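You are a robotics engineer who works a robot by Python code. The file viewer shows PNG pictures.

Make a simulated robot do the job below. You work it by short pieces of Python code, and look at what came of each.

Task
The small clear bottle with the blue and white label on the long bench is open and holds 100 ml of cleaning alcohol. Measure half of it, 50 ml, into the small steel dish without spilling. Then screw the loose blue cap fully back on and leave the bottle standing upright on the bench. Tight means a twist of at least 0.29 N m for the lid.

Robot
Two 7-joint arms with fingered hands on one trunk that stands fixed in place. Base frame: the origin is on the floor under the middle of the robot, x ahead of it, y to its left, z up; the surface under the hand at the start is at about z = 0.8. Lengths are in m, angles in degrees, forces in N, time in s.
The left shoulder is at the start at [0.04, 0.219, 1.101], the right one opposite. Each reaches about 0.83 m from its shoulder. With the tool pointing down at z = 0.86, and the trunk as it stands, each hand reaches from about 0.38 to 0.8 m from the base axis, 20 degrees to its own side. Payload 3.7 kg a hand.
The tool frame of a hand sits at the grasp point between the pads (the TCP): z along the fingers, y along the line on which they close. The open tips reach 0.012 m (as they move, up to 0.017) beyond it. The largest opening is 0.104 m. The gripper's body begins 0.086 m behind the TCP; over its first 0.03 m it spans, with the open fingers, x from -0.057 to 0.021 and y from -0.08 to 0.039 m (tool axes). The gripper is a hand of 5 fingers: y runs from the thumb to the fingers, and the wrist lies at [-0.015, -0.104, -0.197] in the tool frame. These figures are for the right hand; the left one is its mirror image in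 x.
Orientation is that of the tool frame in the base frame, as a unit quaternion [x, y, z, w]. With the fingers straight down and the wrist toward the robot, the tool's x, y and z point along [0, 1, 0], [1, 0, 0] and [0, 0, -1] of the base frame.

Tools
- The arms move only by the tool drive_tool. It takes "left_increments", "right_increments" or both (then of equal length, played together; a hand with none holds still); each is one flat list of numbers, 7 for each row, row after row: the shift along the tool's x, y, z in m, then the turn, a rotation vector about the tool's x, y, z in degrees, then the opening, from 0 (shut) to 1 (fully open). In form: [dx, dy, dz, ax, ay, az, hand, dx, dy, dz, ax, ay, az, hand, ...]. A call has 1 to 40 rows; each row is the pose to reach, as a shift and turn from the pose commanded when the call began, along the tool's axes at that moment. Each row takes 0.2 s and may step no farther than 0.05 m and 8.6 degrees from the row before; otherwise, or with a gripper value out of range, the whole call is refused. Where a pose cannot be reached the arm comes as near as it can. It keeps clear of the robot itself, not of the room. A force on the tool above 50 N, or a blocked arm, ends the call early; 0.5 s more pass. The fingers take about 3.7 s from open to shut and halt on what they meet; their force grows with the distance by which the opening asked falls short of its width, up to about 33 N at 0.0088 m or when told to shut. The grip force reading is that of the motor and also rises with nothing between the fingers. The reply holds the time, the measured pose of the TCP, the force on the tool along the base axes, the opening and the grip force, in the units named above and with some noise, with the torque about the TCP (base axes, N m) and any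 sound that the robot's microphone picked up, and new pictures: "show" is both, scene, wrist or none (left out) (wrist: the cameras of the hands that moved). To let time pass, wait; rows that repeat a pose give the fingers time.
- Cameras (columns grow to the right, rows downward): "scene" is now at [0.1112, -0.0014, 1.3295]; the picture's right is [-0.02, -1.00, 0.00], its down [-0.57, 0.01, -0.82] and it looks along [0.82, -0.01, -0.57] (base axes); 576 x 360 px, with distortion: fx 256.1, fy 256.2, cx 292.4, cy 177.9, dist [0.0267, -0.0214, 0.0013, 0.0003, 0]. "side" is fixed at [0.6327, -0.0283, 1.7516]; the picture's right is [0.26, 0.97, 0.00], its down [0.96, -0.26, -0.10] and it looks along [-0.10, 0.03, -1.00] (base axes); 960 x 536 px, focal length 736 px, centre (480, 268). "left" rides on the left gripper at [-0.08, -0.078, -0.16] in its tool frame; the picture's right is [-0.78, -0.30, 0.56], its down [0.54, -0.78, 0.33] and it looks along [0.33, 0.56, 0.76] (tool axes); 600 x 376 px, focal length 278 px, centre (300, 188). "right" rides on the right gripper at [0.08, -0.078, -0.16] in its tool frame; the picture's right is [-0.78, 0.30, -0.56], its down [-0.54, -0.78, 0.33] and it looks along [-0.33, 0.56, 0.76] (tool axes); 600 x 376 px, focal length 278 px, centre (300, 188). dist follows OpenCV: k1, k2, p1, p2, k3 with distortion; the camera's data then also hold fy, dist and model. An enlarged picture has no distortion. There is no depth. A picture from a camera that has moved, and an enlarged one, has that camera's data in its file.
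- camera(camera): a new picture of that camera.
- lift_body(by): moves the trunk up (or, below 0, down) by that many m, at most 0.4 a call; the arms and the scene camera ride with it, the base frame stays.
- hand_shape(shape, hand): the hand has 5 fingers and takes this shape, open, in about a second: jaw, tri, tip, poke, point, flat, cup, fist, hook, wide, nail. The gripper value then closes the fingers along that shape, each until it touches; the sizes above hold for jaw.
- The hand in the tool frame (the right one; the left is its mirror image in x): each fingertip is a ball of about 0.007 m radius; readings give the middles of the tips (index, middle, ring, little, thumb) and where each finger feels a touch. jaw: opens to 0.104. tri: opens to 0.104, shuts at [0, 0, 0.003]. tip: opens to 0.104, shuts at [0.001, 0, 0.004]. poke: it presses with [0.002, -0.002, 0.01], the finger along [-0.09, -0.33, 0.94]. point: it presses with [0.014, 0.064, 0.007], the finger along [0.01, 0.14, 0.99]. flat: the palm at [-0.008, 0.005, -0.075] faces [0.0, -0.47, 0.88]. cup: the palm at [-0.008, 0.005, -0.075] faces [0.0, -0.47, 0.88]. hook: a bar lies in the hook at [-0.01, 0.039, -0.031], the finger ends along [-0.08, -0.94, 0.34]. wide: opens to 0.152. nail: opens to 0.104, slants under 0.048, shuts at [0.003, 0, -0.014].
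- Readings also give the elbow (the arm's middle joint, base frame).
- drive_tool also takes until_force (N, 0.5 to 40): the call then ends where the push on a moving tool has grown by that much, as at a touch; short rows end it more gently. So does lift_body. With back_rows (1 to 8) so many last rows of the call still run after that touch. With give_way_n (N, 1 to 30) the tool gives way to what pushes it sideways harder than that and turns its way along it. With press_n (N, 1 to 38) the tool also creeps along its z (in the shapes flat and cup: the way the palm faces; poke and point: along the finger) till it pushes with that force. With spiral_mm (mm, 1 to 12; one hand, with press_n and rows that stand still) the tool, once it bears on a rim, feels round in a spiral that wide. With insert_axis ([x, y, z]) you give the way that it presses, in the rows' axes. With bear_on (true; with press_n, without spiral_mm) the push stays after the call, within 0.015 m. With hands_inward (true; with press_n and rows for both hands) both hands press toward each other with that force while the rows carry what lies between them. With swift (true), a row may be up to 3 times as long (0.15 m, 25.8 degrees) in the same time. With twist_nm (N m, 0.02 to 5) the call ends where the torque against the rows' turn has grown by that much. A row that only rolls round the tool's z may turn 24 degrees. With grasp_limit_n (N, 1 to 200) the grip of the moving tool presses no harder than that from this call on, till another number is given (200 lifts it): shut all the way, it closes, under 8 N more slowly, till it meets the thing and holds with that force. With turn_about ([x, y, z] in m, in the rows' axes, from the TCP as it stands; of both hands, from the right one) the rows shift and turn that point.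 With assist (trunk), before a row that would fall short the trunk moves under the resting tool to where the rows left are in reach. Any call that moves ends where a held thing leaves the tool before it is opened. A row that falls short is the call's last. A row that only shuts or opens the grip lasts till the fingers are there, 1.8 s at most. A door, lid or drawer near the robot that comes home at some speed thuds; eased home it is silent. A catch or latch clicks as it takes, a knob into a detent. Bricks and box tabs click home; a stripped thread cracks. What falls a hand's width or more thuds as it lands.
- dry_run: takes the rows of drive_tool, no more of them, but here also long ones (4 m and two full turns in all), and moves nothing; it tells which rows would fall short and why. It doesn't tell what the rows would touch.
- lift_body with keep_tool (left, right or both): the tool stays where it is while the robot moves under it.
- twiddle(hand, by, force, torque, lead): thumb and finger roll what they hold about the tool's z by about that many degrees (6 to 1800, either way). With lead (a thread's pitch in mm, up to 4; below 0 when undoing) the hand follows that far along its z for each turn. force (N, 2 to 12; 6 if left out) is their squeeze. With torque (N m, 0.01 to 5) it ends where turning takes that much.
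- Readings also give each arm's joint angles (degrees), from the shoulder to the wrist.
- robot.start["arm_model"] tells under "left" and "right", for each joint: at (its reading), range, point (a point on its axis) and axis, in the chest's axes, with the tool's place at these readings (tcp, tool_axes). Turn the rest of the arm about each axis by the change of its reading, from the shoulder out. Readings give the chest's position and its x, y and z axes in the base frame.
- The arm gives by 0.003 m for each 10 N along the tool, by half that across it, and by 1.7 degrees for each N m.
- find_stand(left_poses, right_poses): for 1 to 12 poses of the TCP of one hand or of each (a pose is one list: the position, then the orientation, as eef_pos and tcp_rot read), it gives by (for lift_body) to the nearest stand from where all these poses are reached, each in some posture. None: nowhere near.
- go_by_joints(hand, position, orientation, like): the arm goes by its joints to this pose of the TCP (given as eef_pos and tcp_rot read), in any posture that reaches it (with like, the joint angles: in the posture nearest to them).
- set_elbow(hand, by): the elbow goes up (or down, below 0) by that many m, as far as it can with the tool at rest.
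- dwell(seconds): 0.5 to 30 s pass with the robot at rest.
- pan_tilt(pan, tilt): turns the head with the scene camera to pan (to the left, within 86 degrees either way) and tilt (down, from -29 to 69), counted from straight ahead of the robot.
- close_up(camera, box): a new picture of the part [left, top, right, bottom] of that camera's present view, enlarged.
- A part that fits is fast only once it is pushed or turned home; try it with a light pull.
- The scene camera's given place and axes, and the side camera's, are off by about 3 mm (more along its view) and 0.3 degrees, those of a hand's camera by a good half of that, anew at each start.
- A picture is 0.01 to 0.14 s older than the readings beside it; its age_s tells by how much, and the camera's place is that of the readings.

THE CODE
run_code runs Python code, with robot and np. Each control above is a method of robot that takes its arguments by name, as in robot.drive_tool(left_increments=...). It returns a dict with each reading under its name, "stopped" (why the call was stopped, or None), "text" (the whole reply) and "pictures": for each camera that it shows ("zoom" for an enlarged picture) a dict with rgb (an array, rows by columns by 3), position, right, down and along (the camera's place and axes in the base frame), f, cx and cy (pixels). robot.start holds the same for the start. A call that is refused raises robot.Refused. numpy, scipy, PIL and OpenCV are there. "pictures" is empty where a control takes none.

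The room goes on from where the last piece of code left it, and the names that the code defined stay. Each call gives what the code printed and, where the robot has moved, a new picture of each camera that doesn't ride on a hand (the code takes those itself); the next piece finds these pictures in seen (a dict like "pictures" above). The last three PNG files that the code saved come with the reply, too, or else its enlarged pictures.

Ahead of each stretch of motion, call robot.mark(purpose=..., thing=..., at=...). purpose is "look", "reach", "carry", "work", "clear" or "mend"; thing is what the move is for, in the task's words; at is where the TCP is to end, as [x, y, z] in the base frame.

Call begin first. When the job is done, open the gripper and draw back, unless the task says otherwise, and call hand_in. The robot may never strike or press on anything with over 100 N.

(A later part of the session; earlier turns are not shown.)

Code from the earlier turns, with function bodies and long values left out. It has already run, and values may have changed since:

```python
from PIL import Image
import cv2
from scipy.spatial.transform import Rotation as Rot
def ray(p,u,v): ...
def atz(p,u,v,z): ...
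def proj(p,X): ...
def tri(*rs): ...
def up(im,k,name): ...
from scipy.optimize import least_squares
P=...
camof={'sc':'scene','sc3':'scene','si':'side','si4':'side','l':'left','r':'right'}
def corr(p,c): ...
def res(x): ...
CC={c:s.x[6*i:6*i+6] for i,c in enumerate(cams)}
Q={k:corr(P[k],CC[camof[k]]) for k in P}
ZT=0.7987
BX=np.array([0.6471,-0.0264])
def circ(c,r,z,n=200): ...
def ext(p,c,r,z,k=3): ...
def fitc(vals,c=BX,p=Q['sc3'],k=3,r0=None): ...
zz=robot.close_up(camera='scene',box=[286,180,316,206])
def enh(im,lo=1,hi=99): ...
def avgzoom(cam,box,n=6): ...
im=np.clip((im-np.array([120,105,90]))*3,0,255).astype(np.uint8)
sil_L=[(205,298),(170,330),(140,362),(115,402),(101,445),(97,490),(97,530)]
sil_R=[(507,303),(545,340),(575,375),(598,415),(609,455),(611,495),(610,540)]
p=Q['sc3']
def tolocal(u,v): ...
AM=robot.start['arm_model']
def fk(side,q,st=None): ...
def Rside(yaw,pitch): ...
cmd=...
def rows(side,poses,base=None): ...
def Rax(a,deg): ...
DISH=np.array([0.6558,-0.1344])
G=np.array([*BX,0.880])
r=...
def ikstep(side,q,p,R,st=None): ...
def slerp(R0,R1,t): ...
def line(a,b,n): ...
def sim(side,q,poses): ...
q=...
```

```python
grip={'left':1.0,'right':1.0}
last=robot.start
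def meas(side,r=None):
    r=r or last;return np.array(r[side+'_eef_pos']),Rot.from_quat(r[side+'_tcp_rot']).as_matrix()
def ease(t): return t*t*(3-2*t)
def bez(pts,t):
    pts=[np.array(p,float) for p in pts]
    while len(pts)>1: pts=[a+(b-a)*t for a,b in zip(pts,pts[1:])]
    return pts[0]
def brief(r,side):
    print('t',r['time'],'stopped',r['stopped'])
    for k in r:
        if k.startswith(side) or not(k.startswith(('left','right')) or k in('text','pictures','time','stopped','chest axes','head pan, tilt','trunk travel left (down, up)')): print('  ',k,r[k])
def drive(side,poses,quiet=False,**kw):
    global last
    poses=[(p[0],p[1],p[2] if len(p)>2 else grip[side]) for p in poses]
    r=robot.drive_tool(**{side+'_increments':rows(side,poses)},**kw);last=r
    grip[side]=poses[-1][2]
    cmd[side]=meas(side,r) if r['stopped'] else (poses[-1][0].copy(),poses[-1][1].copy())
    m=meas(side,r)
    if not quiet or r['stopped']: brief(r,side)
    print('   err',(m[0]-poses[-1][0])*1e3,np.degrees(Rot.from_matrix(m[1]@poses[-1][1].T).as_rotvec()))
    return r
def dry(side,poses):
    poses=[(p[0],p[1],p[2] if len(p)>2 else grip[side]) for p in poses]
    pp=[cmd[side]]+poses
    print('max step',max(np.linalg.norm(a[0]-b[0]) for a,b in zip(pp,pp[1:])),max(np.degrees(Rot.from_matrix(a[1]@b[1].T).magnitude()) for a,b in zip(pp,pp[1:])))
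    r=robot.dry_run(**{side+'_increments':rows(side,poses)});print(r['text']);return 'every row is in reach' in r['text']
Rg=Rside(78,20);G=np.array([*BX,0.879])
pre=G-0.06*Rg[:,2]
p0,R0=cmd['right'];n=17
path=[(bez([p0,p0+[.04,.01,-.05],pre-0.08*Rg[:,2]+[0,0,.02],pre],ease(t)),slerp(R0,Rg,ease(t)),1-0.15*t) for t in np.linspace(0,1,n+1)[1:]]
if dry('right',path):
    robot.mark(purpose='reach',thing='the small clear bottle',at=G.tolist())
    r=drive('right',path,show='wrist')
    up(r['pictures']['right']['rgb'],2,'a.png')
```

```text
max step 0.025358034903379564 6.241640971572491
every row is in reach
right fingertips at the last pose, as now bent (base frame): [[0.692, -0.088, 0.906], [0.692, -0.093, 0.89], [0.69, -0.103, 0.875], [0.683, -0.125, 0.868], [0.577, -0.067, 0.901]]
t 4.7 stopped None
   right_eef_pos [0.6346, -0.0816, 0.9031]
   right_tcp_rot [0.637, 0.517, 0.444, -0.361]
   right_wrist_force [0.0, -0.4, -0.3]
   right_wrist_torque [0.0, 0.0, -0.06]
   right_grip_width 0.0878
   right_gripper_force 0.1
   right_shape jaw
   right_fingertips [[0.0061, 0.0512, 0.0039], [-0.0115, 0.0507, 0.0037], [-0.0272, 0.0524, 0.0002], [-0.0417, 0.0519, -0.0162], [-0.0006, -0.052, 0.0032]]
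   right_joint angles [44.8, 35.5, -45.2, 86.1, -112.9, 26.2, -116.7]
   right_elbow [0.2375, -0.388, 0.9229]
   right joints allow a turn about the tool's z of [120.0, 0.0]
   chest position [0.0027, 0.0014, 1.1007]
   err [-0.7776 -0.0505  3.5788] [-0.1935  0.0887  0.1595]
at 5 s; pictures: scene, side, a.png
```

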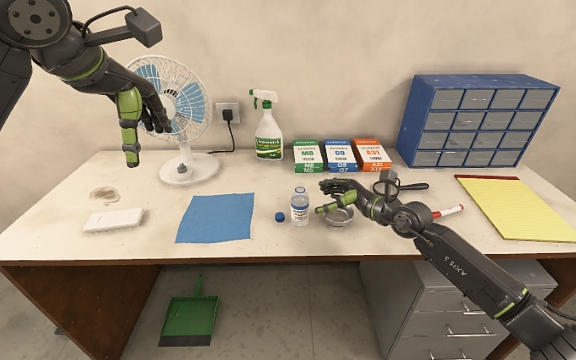

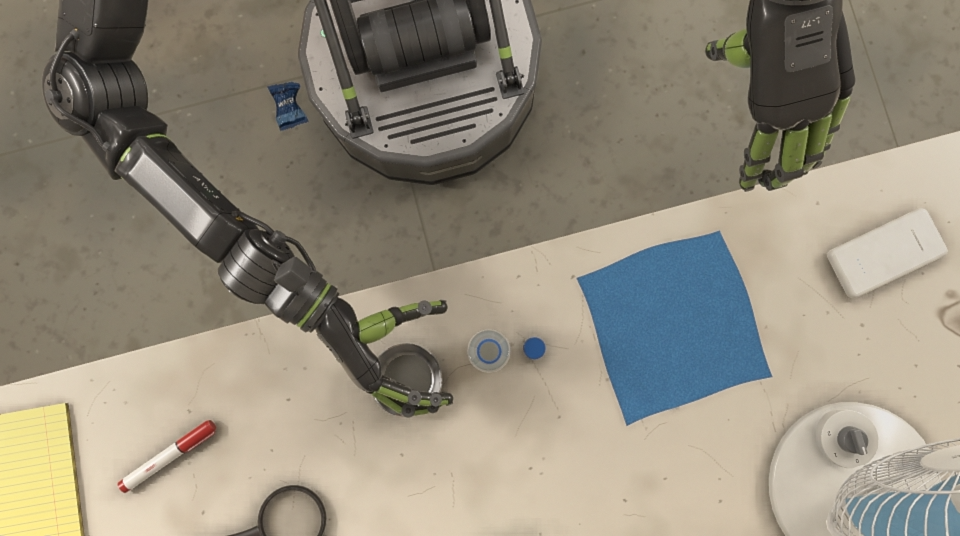

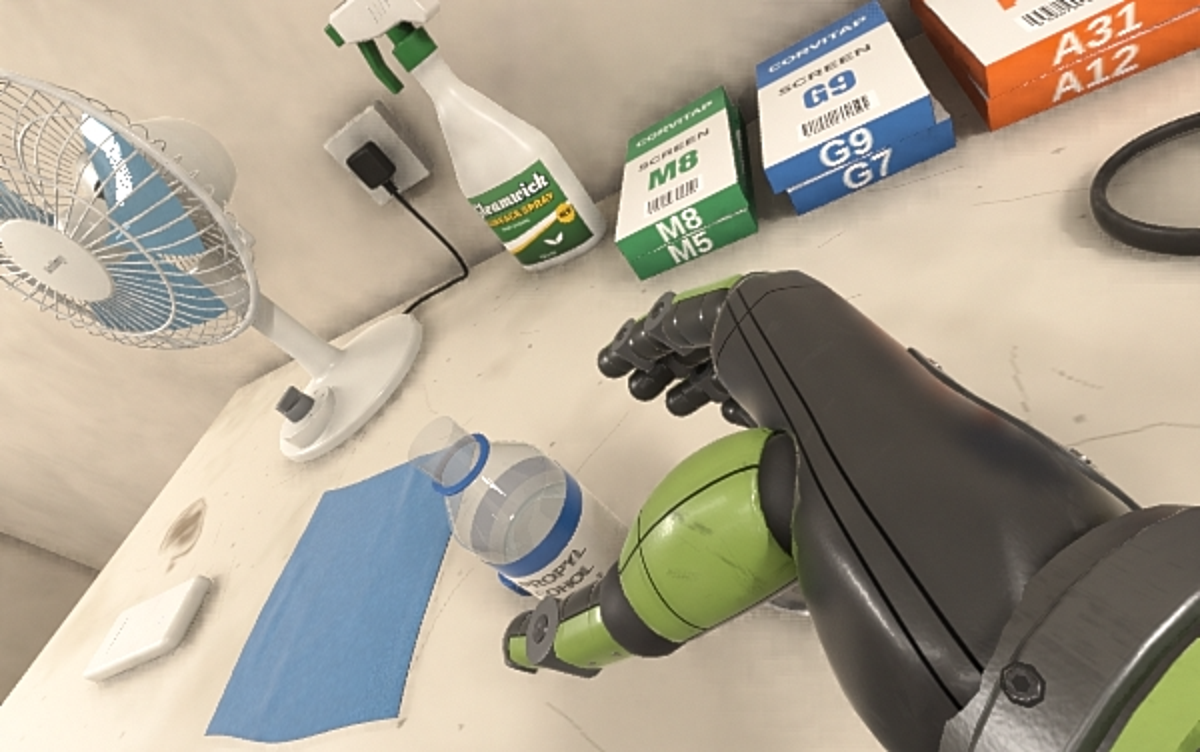

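```python
r=robot.camera(camera='right');print(r['text'])
q=avgzoom('right',[190,195,320,310]);q_pre=q;print({a:b for a,b in q.items() if a!='rgb'})
def overlay(q,curves,name,k=2,col=(255,0,0)):
    im=np.array(Image.fromarray(q['rgb']).resize((q['rgb'].shape[1]*k,q['rgb'].shape[0]*k),Image.BICUBIC))
    for c in curves:
        for u,v in proj(q,c).reshape(-1,2)*k:
            if abs(u)<1e4 and abs(v)<1e4: cv2.circle(im,(int(u),int(v)),1,col,-1)
    Image.fromarray(im).save(name)
cs=[circ(BX,r_,ZT+h,50) for r_,h in((.0112,.133),(.0141,.1163),(.0256,.0808),(.0235,.0609))]
overlay(q,cs,'a.png');up(q['rgb'],2,'b.png')
```

```text
taken
{'position': array([ 0.5333, -0.1852,  1.0346]), 'right': array([ 0.1243, -0.8348, -0.5364]), 'down': array([-0.7355,  0.2853, -0.6145]), 'along': array([ 0.6659,  0.471 , -0.5786]), 'f': 907.9, 'cx': 447.1, 'cy': -22.9, 'age_s': 0.098}
at 5 s; pictures: a.png, b.png
```

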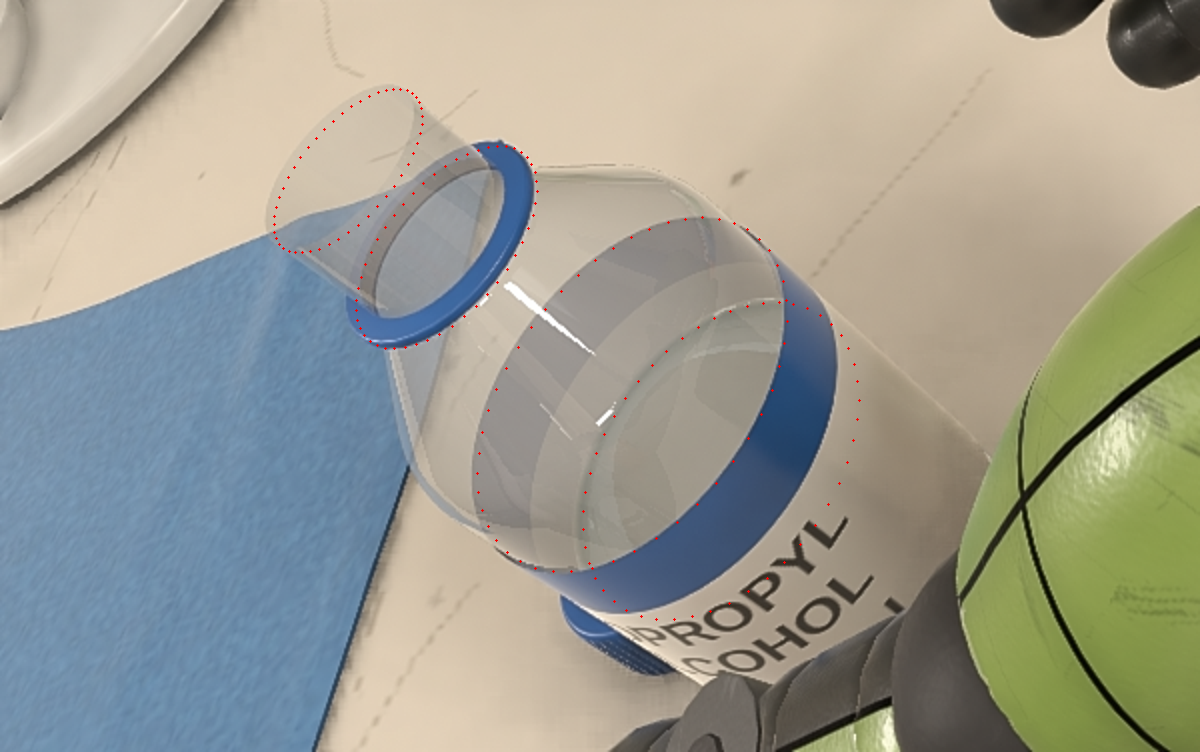

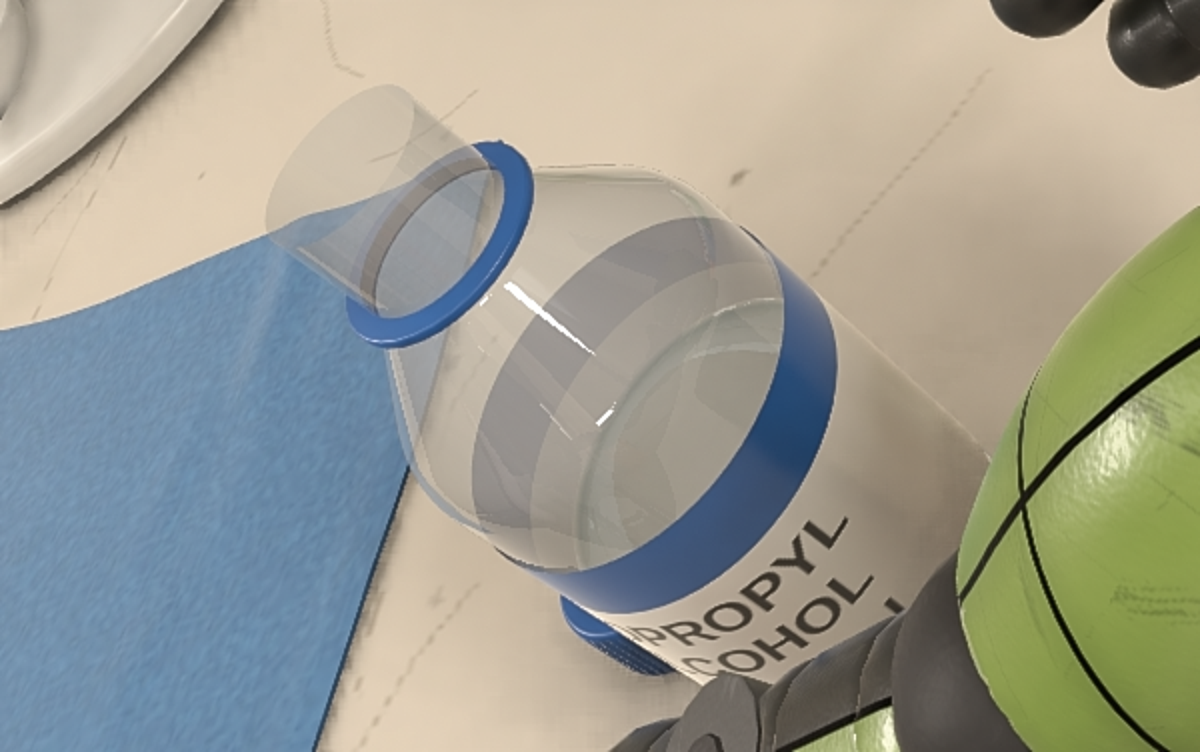

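```python
cmd['right']=(cmd['right'][0]+np.array([-.0006,0,.0033]),cmd['right'][1])
G=np.array([BX[0],BX[1]+.0003,0.879])
p0=cmd['right'][0];n=7
path=[(p0+(G-p0)*ease(t),Rg,0.85-0.17*t) for t in np.linspace(0,1,n+1)[1:]]
robot.mark(purpose='reach',thing='the small clear bottle',at=G.tolist())
r=drive('right',path)
if not r['stopped'] and np.linalg.norm(r['right_wrist_force'])<1.5 and np.linalg.norm(meas('right')[0]-G)<.003:
    r=drive('right',[(G,Rg,0.0)],grasp_limit_n=20)
q=avgzoom('right',[190,195,400,376],3);overlay(q,cs,'a.png')
```

```text
t 6.5 stopped None
   right_eef_pos [0.6455, -0.0261, 0.8779]
   right_tcp_rot [0.637, 0.517, 0.444, -0.361]
   right_wrist_force [-0.1, -0.3, -1.1]
   right_wrist_torque [0.02, -0.04, 0.01]
   right_grip_width 0.0693
   right_gripper_force 0.0
   right_shape jaw
   right_fingertips [[0.0065, 0.0409, 0.0041], [-0.0113, 0.0412, 0.0042], [-0.0271, 0.0428, 0.0011], [-0.043, 0.0438, -0.0125], [0.0003, -0.0388, 0.0041]]
   right_joint angles [45.0, 26.2, -46.7, 80.0, -122.3, 24.6, -113.1]
   right_elbow [0.2559, -0.3458, 0.9072]
   right joints allow a turn about the tool's z of [110.0, -10.0]
   chest position [0.0028, 0.0016, 1.1007]
   err [-1.6 -0.  -1.1] [-0.1935  0.0887  0.1595]
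t 8.7 stopped None
   right_eef_pos [0.6458, -0.0262, 0.8777]
   right_tcp_rot [0.637, 0.517, 0.444, -0.36]
   right_wrist_force [-0.1, 0.2, -0.2]
   right_mean force [0.13, -0.02, 0.07]
   right_wrist_torque [0.0, -0.03, -0.02]
   right_grip_width 0.0391
   right_gripper_force 20.3
   right_shape jaw
   right_fingertips [[0.006, 0.0255, 0.0033], [-0.0112, 0.0273, 0.0039], [-0.0273, 0.0259, 0.0], [-0.0437, 0.0221, -0.0124], [0.0016, -0.0312, 0.003]]
   right_touch [[0.006, 0.0219, 0.0046], [-0.0109, 0.0223, 0.0029], [-0.027, 0.0206, 0.0016], None, [0.0005, -0.0274, 0.0033]]
   right_joint angles [45.0, 26.2, -46.7, 80.0, -122.4, 24.6, -113.1]
   right_elbow [0.2552, -0.345, 0.9035]
   right joints allow a turn about the tool's z of [110.0, -10.0]
   chest position [0.0029, 0.0016, 1.1007]
   err [-1.3 -0.1 -1.3] [-0.2665  0.0297  0.1085]
at 9 s; pictures: scene, side, a.png
```

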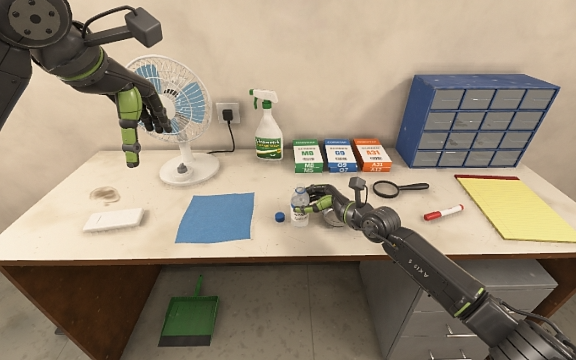

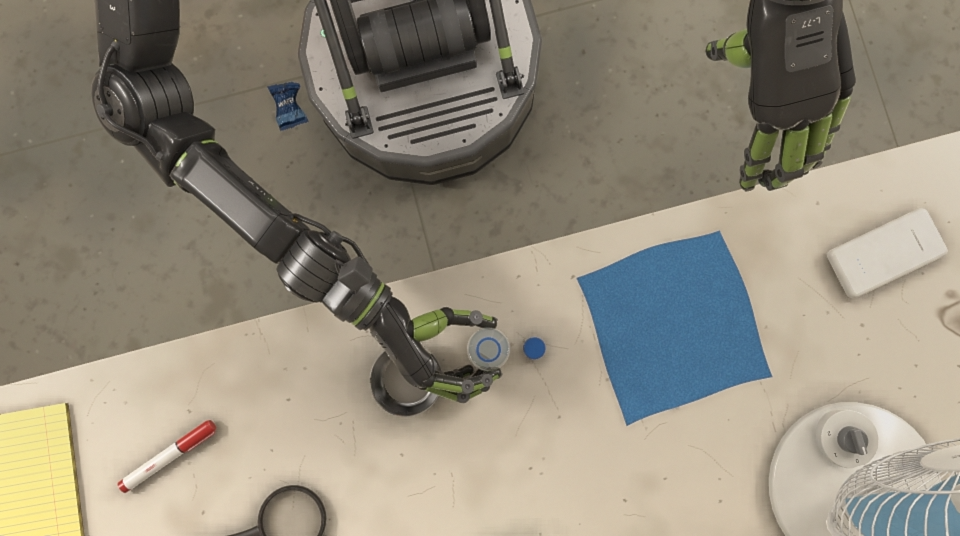

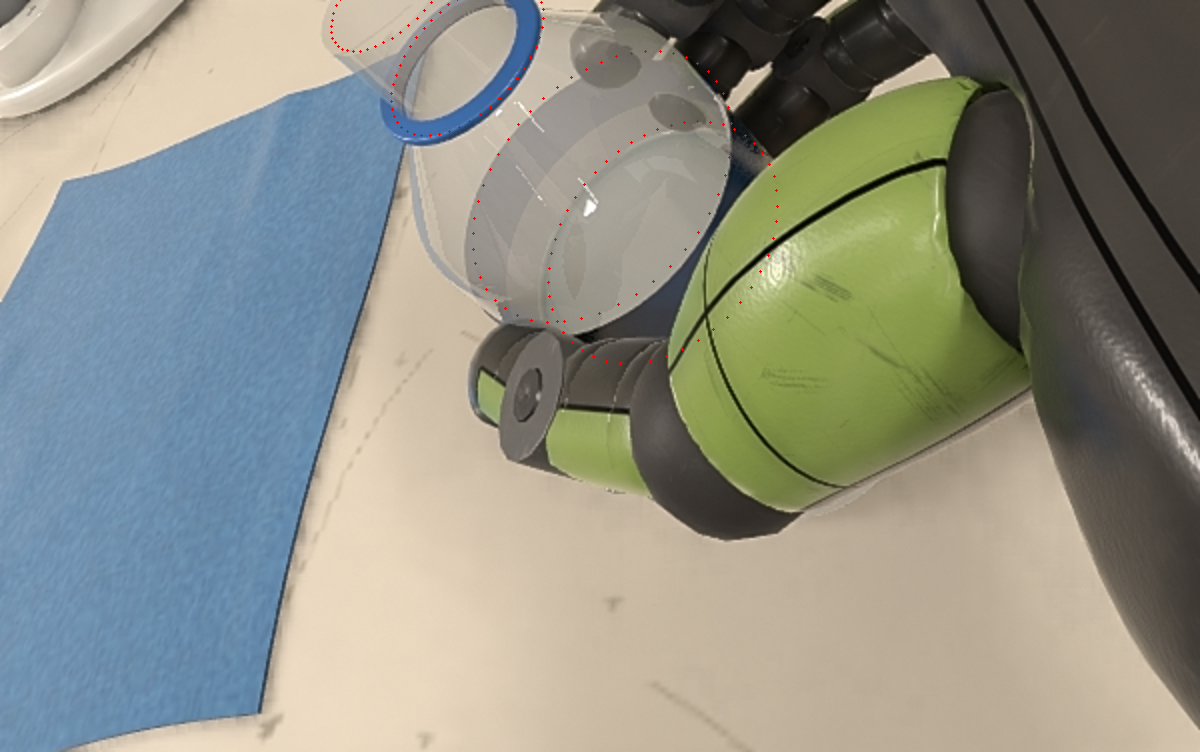

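```python
qg_=avgzoom('right',[235,170,345,285]);up(qg_['rgb'],2,'a.png')
qs=avgzoom('side',[460,320,560,380]);up(qs['rgb'],1,'b.png')
qc=avgzoom('scene',[272,180,328,232]);overlay(corr(qc,CC['scene']),cs+[circ(BX,.025,ZT+.0011,50),circ(BX,.0256,ZT+.0267,50)],'c.png',3)
def bluemask(im):
    im=im.astype(int);return (im[...,2]-im[...,0]>45)
def ringc(q,near):
    m=bluemask(q['rgb']).astype(np.uint8);cn,_=cv2.findContours(m,cv2.RETR_EXTERNAL,cv2.CHAIN_APPROX_NONE)
    es=[cv2.fitEllipse(c) for c in cn if len(c)>60];return min(es,key=lambda e:np.linalg.norm(np.array(e[0])-near))
e=ringc(qs,(294,270));e0=ringc(P['si4'],(294,270));print(e,e0)
print(atz(corr(qs,CC['side']),*e[0],.915),atz(Q['si4'],*e0[0],.915))
def grid(rb=23.5,rn=9.7,z0=3.3,zs=94.5,zn=114.5,H=133):
    z=np.arange(z0+.1,H,.2);r=np.interp(z,[0,zs,zn,H],[rb,rb,rn,rn]);return z,r,rn,H
def vol_plane(th,hl,g):
    z,r,_,_=g;t=np.radians(th);a=np.clip((hl-z*np.cos(t))/np.sin(t)/r,-1,1)
    return (r*r*(np.arccos(-a)+a*np.sqrt(1-a*a))).sum()*.2/1e3
def hold(th,g,head=0):
    t=np.radians(th);return vol_plane(th,g[3]*np.cos(t)-g[2]*np.sin(t)+head,g)
g0=grid()
for th in range(74,93):print(th,round(hold(th,g0),1),round(hold(th,g0,1),1),round(hold(th,grid(rn=23.5)),1))
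```

```text
((287.8773193359375, 264.530029296875), (219.7403564453125, 220.9189453125), 178.2975311279297) ((293.1991271972656, 278.8179626464844), (219.50946044921875, 220.8028564453125), 176.66415405273438)
[ 0.6451 -0.0265  0.915 ] [ 0.647  -0.0263  0.915 ]
74 140.9 144.6 86.5
75 136.4 140.5 79.6
76 131.3 135.7 72.7
77 125.6 130.3 65.9
78 119.6 124.4 59.1
79 113.4 118.3 52.5
80 107.0 112.0 46.0
81 100.5 105.5 39.7
82 93.8 98.9 33.6
83 87.2 92.3 27.8
84 80.5 85.6 22.3
85 73.9 78.9 17.2
86 67.2 72.2 12.4
87 60.7 65.6 8.1
88 54.3 59.1 4.5
89 48.0 52.7 1.6
90 41.9 46.5 0.0
91 36.0 40.4 0.0
92 30.3 34.6 0.0
at 9 s; pictures: a.png, b.png, c.png
```

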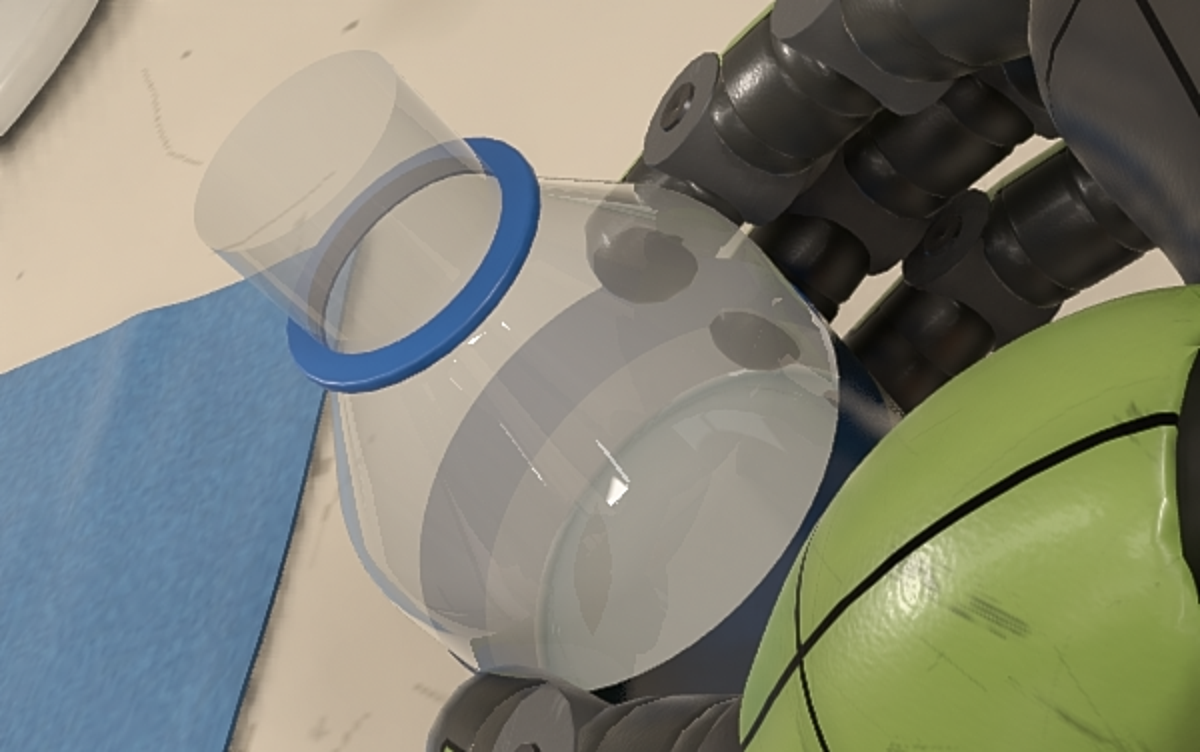

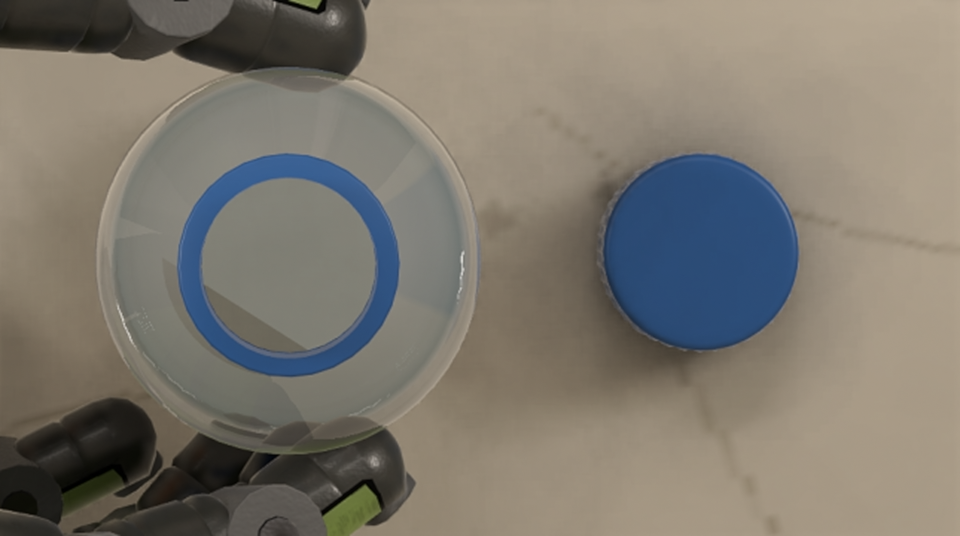

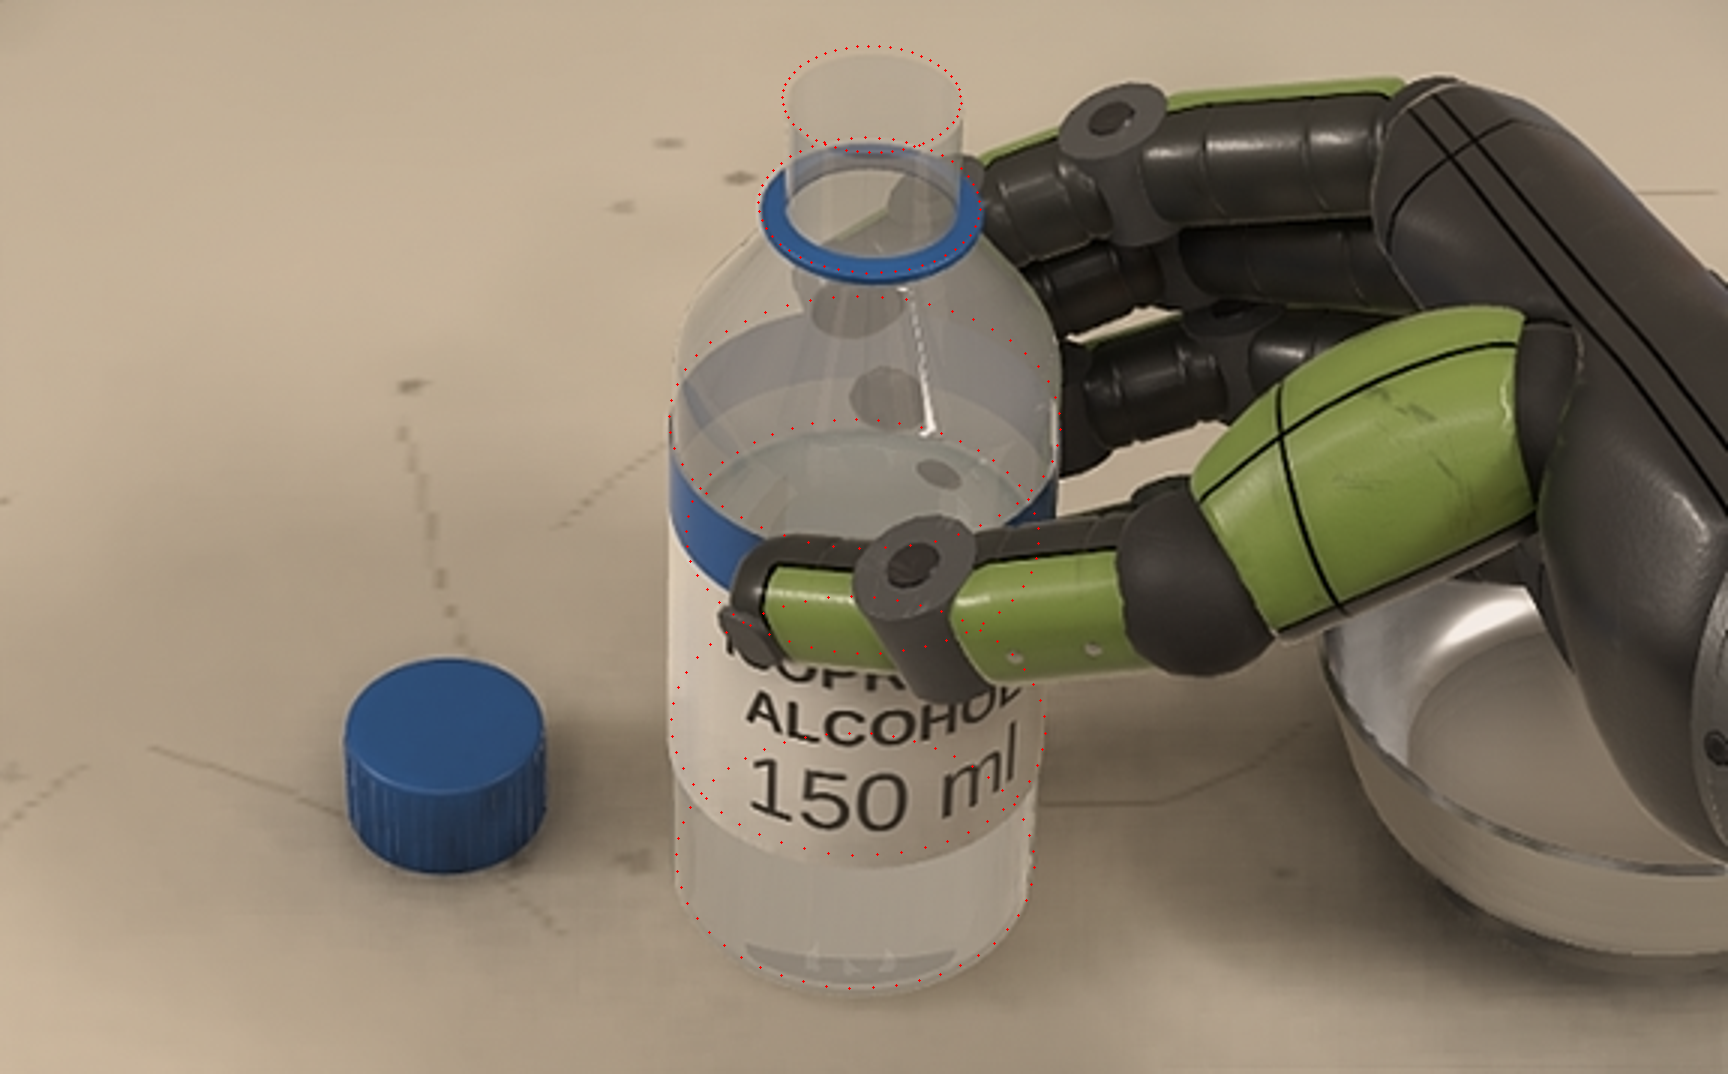

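```python
pc,Rc=cmd['right']
Rb0=Rax([1,0,0],0.45)                      # bottle axes as gripped
ring0=np.array([.6451,-.0265,ZT+.1163]);base0=ring0-Rb0[:,2]*.1163
T_b=(Rb0.T@(pc-base0),Rb0.T@Rc)           # commanded tool pose in the bottle's frame
LIP=np.array([0,.0105,.133])
def tool_from_lip(L,th):
    Rb=Rax([-1,0,0],th);b=np.array(L)-Rb@LIP;return b+Rb@T_b[0],Rb@T_b[1]
def bottle_from_tool(p,R):
    Rb=R@T_b[1].T;return p-Rb@T_b[0],Rb
prof_z=np.array([0,.093,.096,.115,.133]);prof_r=np.array([.025,.025,.024,.0112,.0112])
surf=np.concatenate([circ([0,0],np.interp(z,prof_z,prof_r),z,36) for z in np.linspace(0,.133,40)]+[circ([0,0],r_,0,36) for r_ in(.005,.012,.019)])
rim=circ(DISH,.0455,.833,90)
handpts=np.array([[-.058,y,z] for y in(-.03,0,.03,.05) for z in(-.04,-.08,-.12)]+[[-.051,.022,-.012]])
def clear(p,R):
    b,Rb=bottle_from_tool(p,R);X=surf@Rb.T+b
    return np.linalg.norm(X[:,None]-rim[None],axis=2).min(),X[:,2].min()-ZT,(handpts@R.T+p)[:,2].min()
L1=np.array([DISH[0],DISH[1]-.009,.866]);pe,Re=tool_from_lip(L1,68)
n=32;path=[]
for t in np.linspace(0,1,n+1)[1:]:
    s=ease(t);path.append((bez([pc,pc+[0,0,.085],pc+[.004,-.04,.085],pe+[0,.015,.085],pe],s),slerp(Rc,Re,ease(np.clip((t-.25)/.75,0,1)))))
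for i,ps in enumerate(path):
    b,Rb=bottle_from_tool(*ps)
    if i%2:print(ps[0],round(np.degrees(np.arccos(Rb[2,2]))),b+Rb@LIP,np.array(clear(*ps)))
cl=min(clear(*ps)[0] for ps in path)
if dry('right',path) and cl>.008: print('ok')
```

```text
[ 0.6471 -0.0261  0.8828] 0 [ 0.6451 -0.0162  0.9355] [0.0386 0.0036 0.8389]
[ 0.6471 -0.0266  0.8927] 0 [ 0.6451 -0.0166  0.9455] [0.0383 0.0135 0.8489]
[ 0.6473 -0.0282  0.9062] 0 [ 0.6453 -0.0183  0.959 ] [0.0367 0.027  0.8624]
[ 0.6477 -0.0324  0.9206] 0 [ 0.6457 -0.0224  0.9733] [0.0334 0.0414 0.8767]
[ 0.6483 -0.0402  0.9332] 1 [ 0.6463 -0.0289  0.9858] [0.0307 0.0538 0.8902]
[ 0.6493 -0.0525  0.9424] 5 [ 0.6473 -0.0379  0.994 ] [0.0318 0.0616 0.9016]
[ 0.6505 -0.0695  0.9468] 10 [ 0.6485 -0.0499  0.9968] [0.0352 0.0647 0.9098]
[ 0.6519 -0.0905  0.9462] 17 [ 0.6499 -0.0649  0.9934] [0.0292 0.0634 0.9144]
[ 0.6535 -0.1138  0.9404] 25 [ 0.6515 -0.0819  0.9836] [0.0354 0.0585 0.9151]
[ 0.6549 -0.1372  0.9302] 34 [ 0.6529 -0.0992  0.9682] [0.0217 0.0509 0.9123]
[ 0.6561 -0.1581  0.9164] 42 [ 0.6541 -0.115   0.9484] [0.0151 0.0416 0.9064]
[ 0.657  -0.1747  0.9005] 50 [ 0.655  -0.1275  0.9262] [0.0237 0.0313 0.898 ]
[ 0.6575 -0.186   0.8842] 57 [ 0.6555 -0.1361  0.9039] [0.0216 0.0212 0.8885]
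[ 0.6577 -0.1925  0.8698] 63 [ 0.6557 -0.1409  0.8846] [0.0138 0.0124 0.8794]
[ 0.6578 -0.1954  0.8597] 67 [ 0.6558 -0.1429  0.871 ] [0.0061 0.0063 0.8727]
[ 0.6578 -0.1962  0.8559] 68 [ 0.6558 -0.1434  0.866 ] [0.0032 0.0041 0.8702]
max step 0.012835692052243218 4.2682219328703805
every row is in reach
right fingertips at the last pose, as now bent (base frame): [[0.684, -0.191, 0.856], [0.684, -0.209, 0.855], [0.681, -0.225, 0.859], [0.673, -0.24, 0.869], [0.628, -0.192, 0.846]]
at 9 s; pictures: scene, side
```

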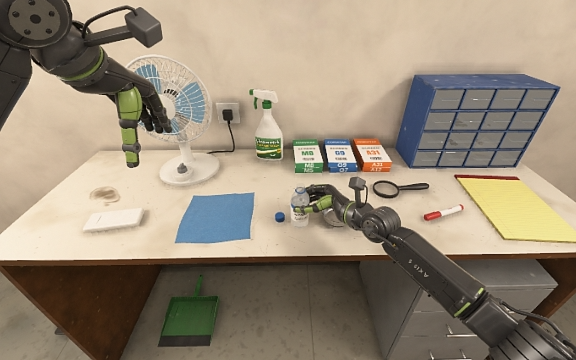

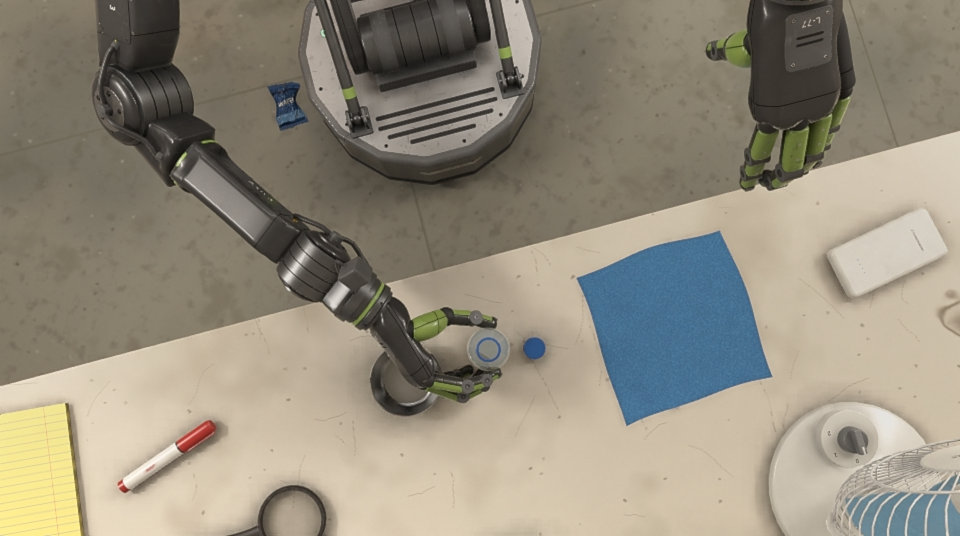

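```python
def Lof(th): return np.array([DISH[0],DISH[1]-.009,np.interp(th,[68,80,89],[.876,.866,.859])])
pe,Re=tool_from_lip(Lof(68),68)
n=32;path=[]
for t in np.linspace(0,1,n+1)[1:]:
    s=ease(t);path.append((bez([pc,pc+[0,0,.085],pc+[.004,-.04,.085],pe+[0,.015,.08],pe],s),slerp(Rc,Re,ease(np.clip((t-.25)/.75,0,1)))))
path_out=path
cl=min(clear(*ps)[0] for ps in path);print(cl)
if dry('right',path) and cl>.008:
    robot.mark(purpose='carry',thing='the small clear bottle',at=pe.tolist())
    r=drive('right',path,show='wrist')
    up(r['pictures']['right']['rgb'],2,'a.png')
    q68=avgzoom('right',[235,170,345,285]);up(q68['rgb'],2,'b.png')
    s68=avgzoom('side',[280,310,460,440]);up(s68['rgb'],1.5,'c.png')
```

```text
0.011882343198054032
max step 0.012562381509487214 4.2682219328703805
every row is in reach
right fingertips at the last pose, as now bent (base frame): [[0.684, -0.191, 0.866], [0.684, -0.208, 0.865], [0.681, -0.225, 0.869], [0.673, -0.24, 0.879], [0.628, -0.192, 0.856]]
t 15.3 stopped None
   right_eef_pos [0.657, -0.1976, 0.8662]
   right_tcp_rot [0.73, 0.676, 0.077, 0.059]
   right_wrist_force [-0.5, -0.9, -1.2]
   right_wrist_torque [0.06, -0.02, 0.02]
   right_grip_width 0.0378
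   right_gripper_force 20.2
   right_shape jaw
   right_fingertips [[0.006, 0.0255, 0.0033], [-0.0112, 0.0273, 0.0039], [-0.0266, 0.0252, 0.0001], [-0.0437, 0.0221, -0.0124], [0.0, -0.0311, 0.0033]]
   right_touch [[0.0061, 0.0214, 0.0041], [-0.0116, 0.0222, 0.0044], [-0.0257, 0.0211, 0.0026], None, [0.0005, -0.0265, 0.0031]]
   right_joint angles [66.8, 36.2, -64.9, 84.9, -145.5, 65.4, -126.5]
   right_elbow [0.2888, -0.3928, 1.0038]
   right joints allow a turn about the tool's z of [100.0, -30.0]
   chest position [0.0031, 0.0013, 1.1003]
   err [-0.8    -1.4461  0.3158] [-0.0631  0.1806 -0.133 ]
at 15 s; pictures: scene, side, a.png, b.png, c.png
```

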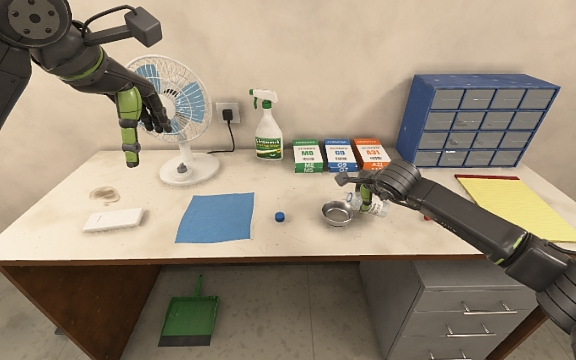

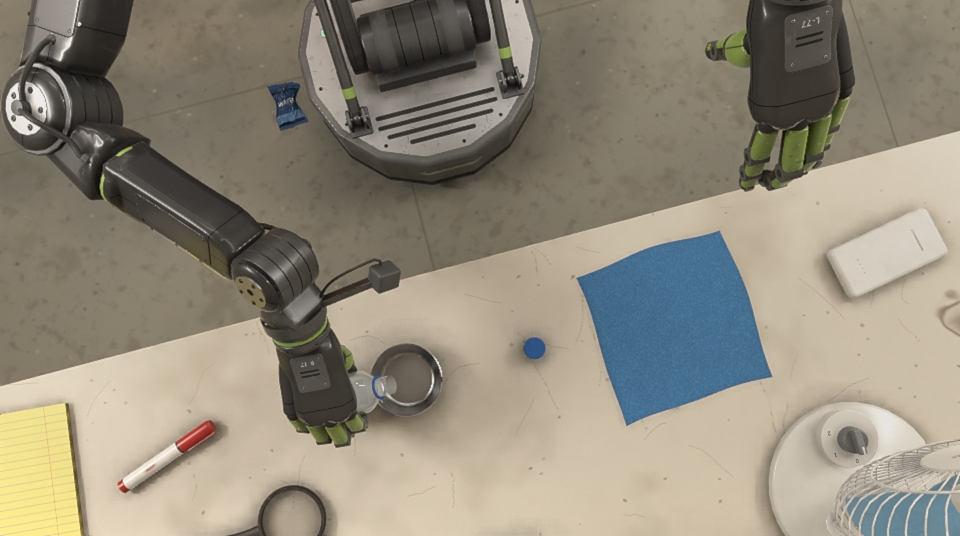

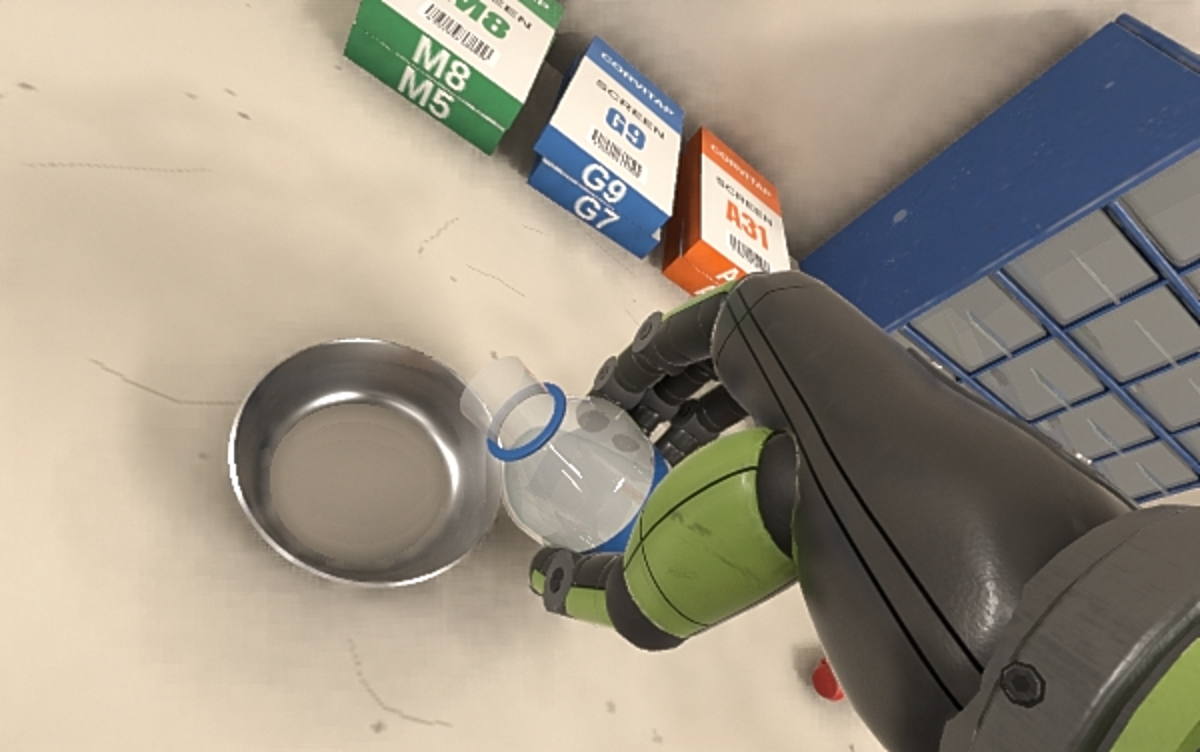

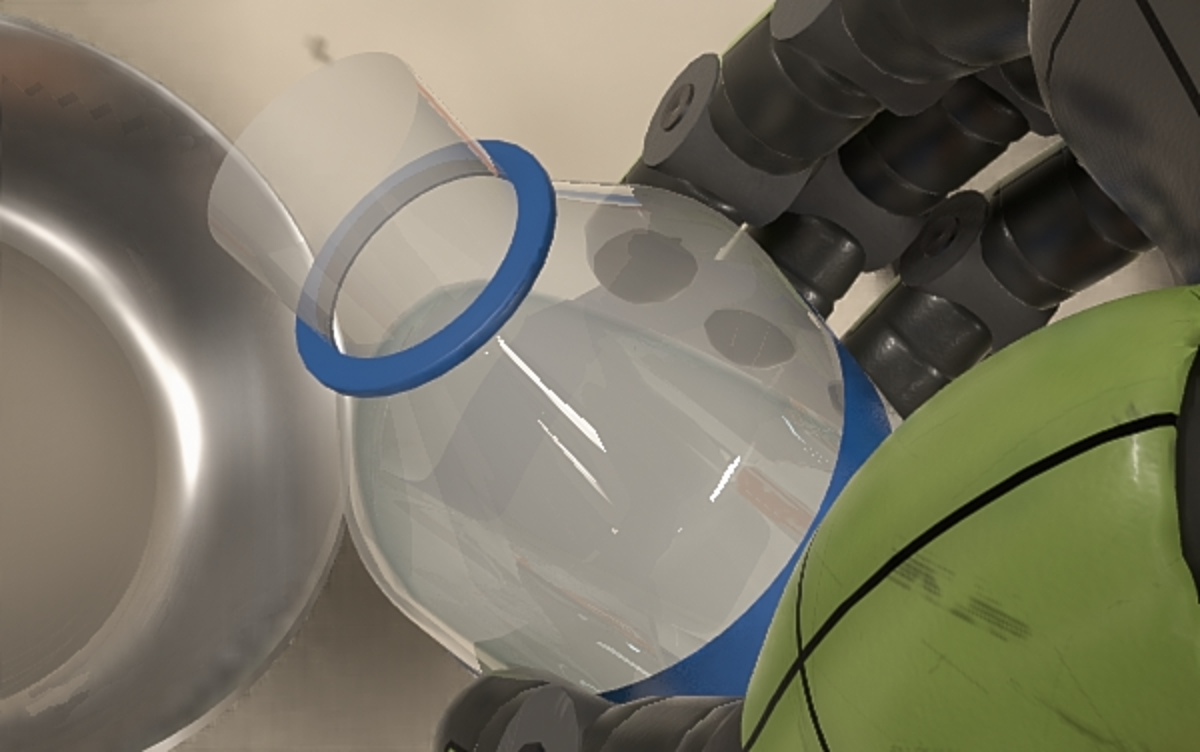

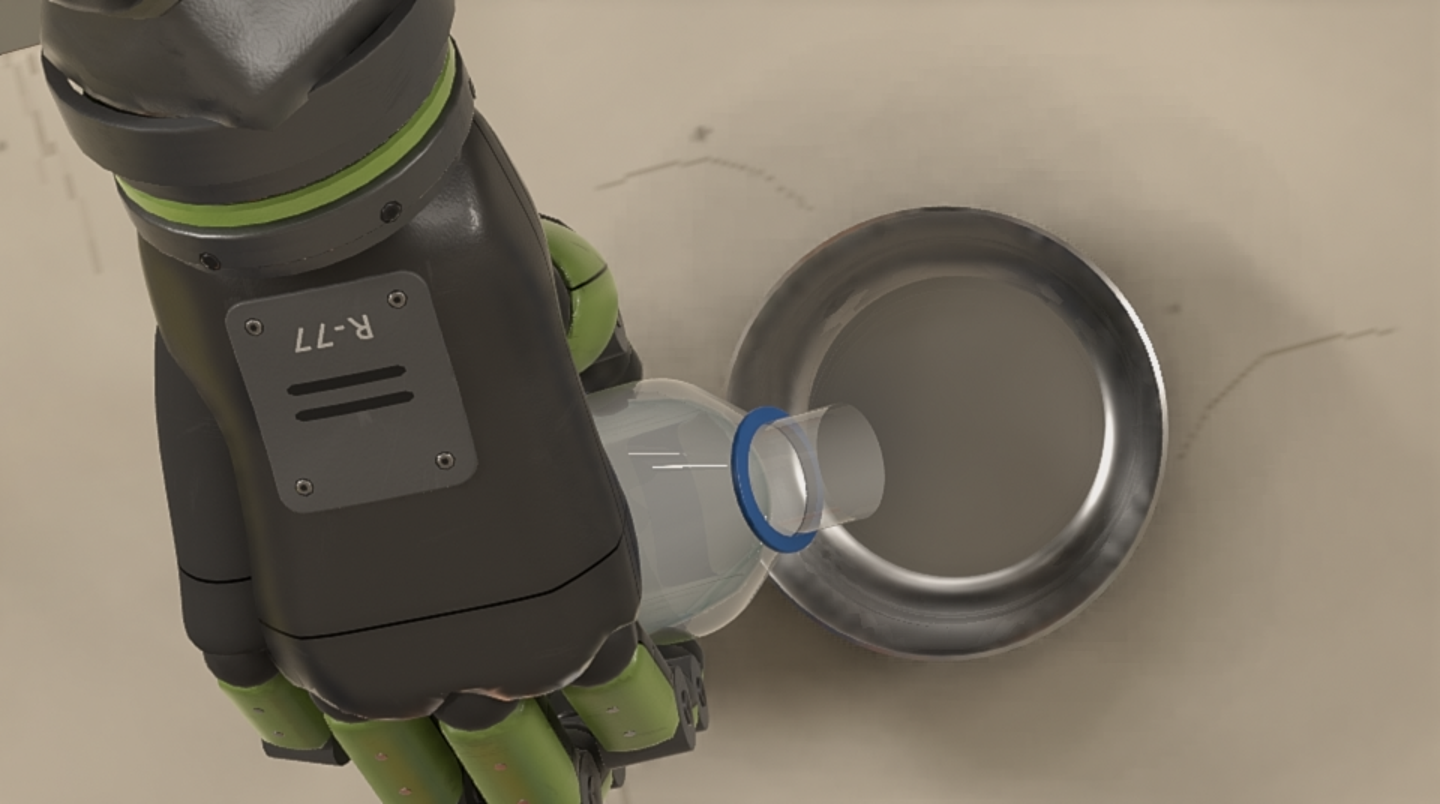

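```python
c68=avgzoom('scene',[315,180,400,232]);up(c68['rgb'],3,'a.png')
d0=avgzoom('right',[105,160,265,300]);up(d0['rgb'],2,'b.png')
def bcirc(B,r_,h,n=60): return circ([0,0],r_,h,n)@B[1].T+B[0]
B=bottle_from_tool(*cmd['right'])
feat=((.0112,.133),(.0141,.1163),(.0256,.0808),(.0256,.0267),(.025,.0011))
overlay(corr(c68,CC['scene']),[bcirc(B,*f) for f in feat]+[rim],'c.png',3)
```

```text
at 15 s; pictures: a.png, b.png, c.png
```

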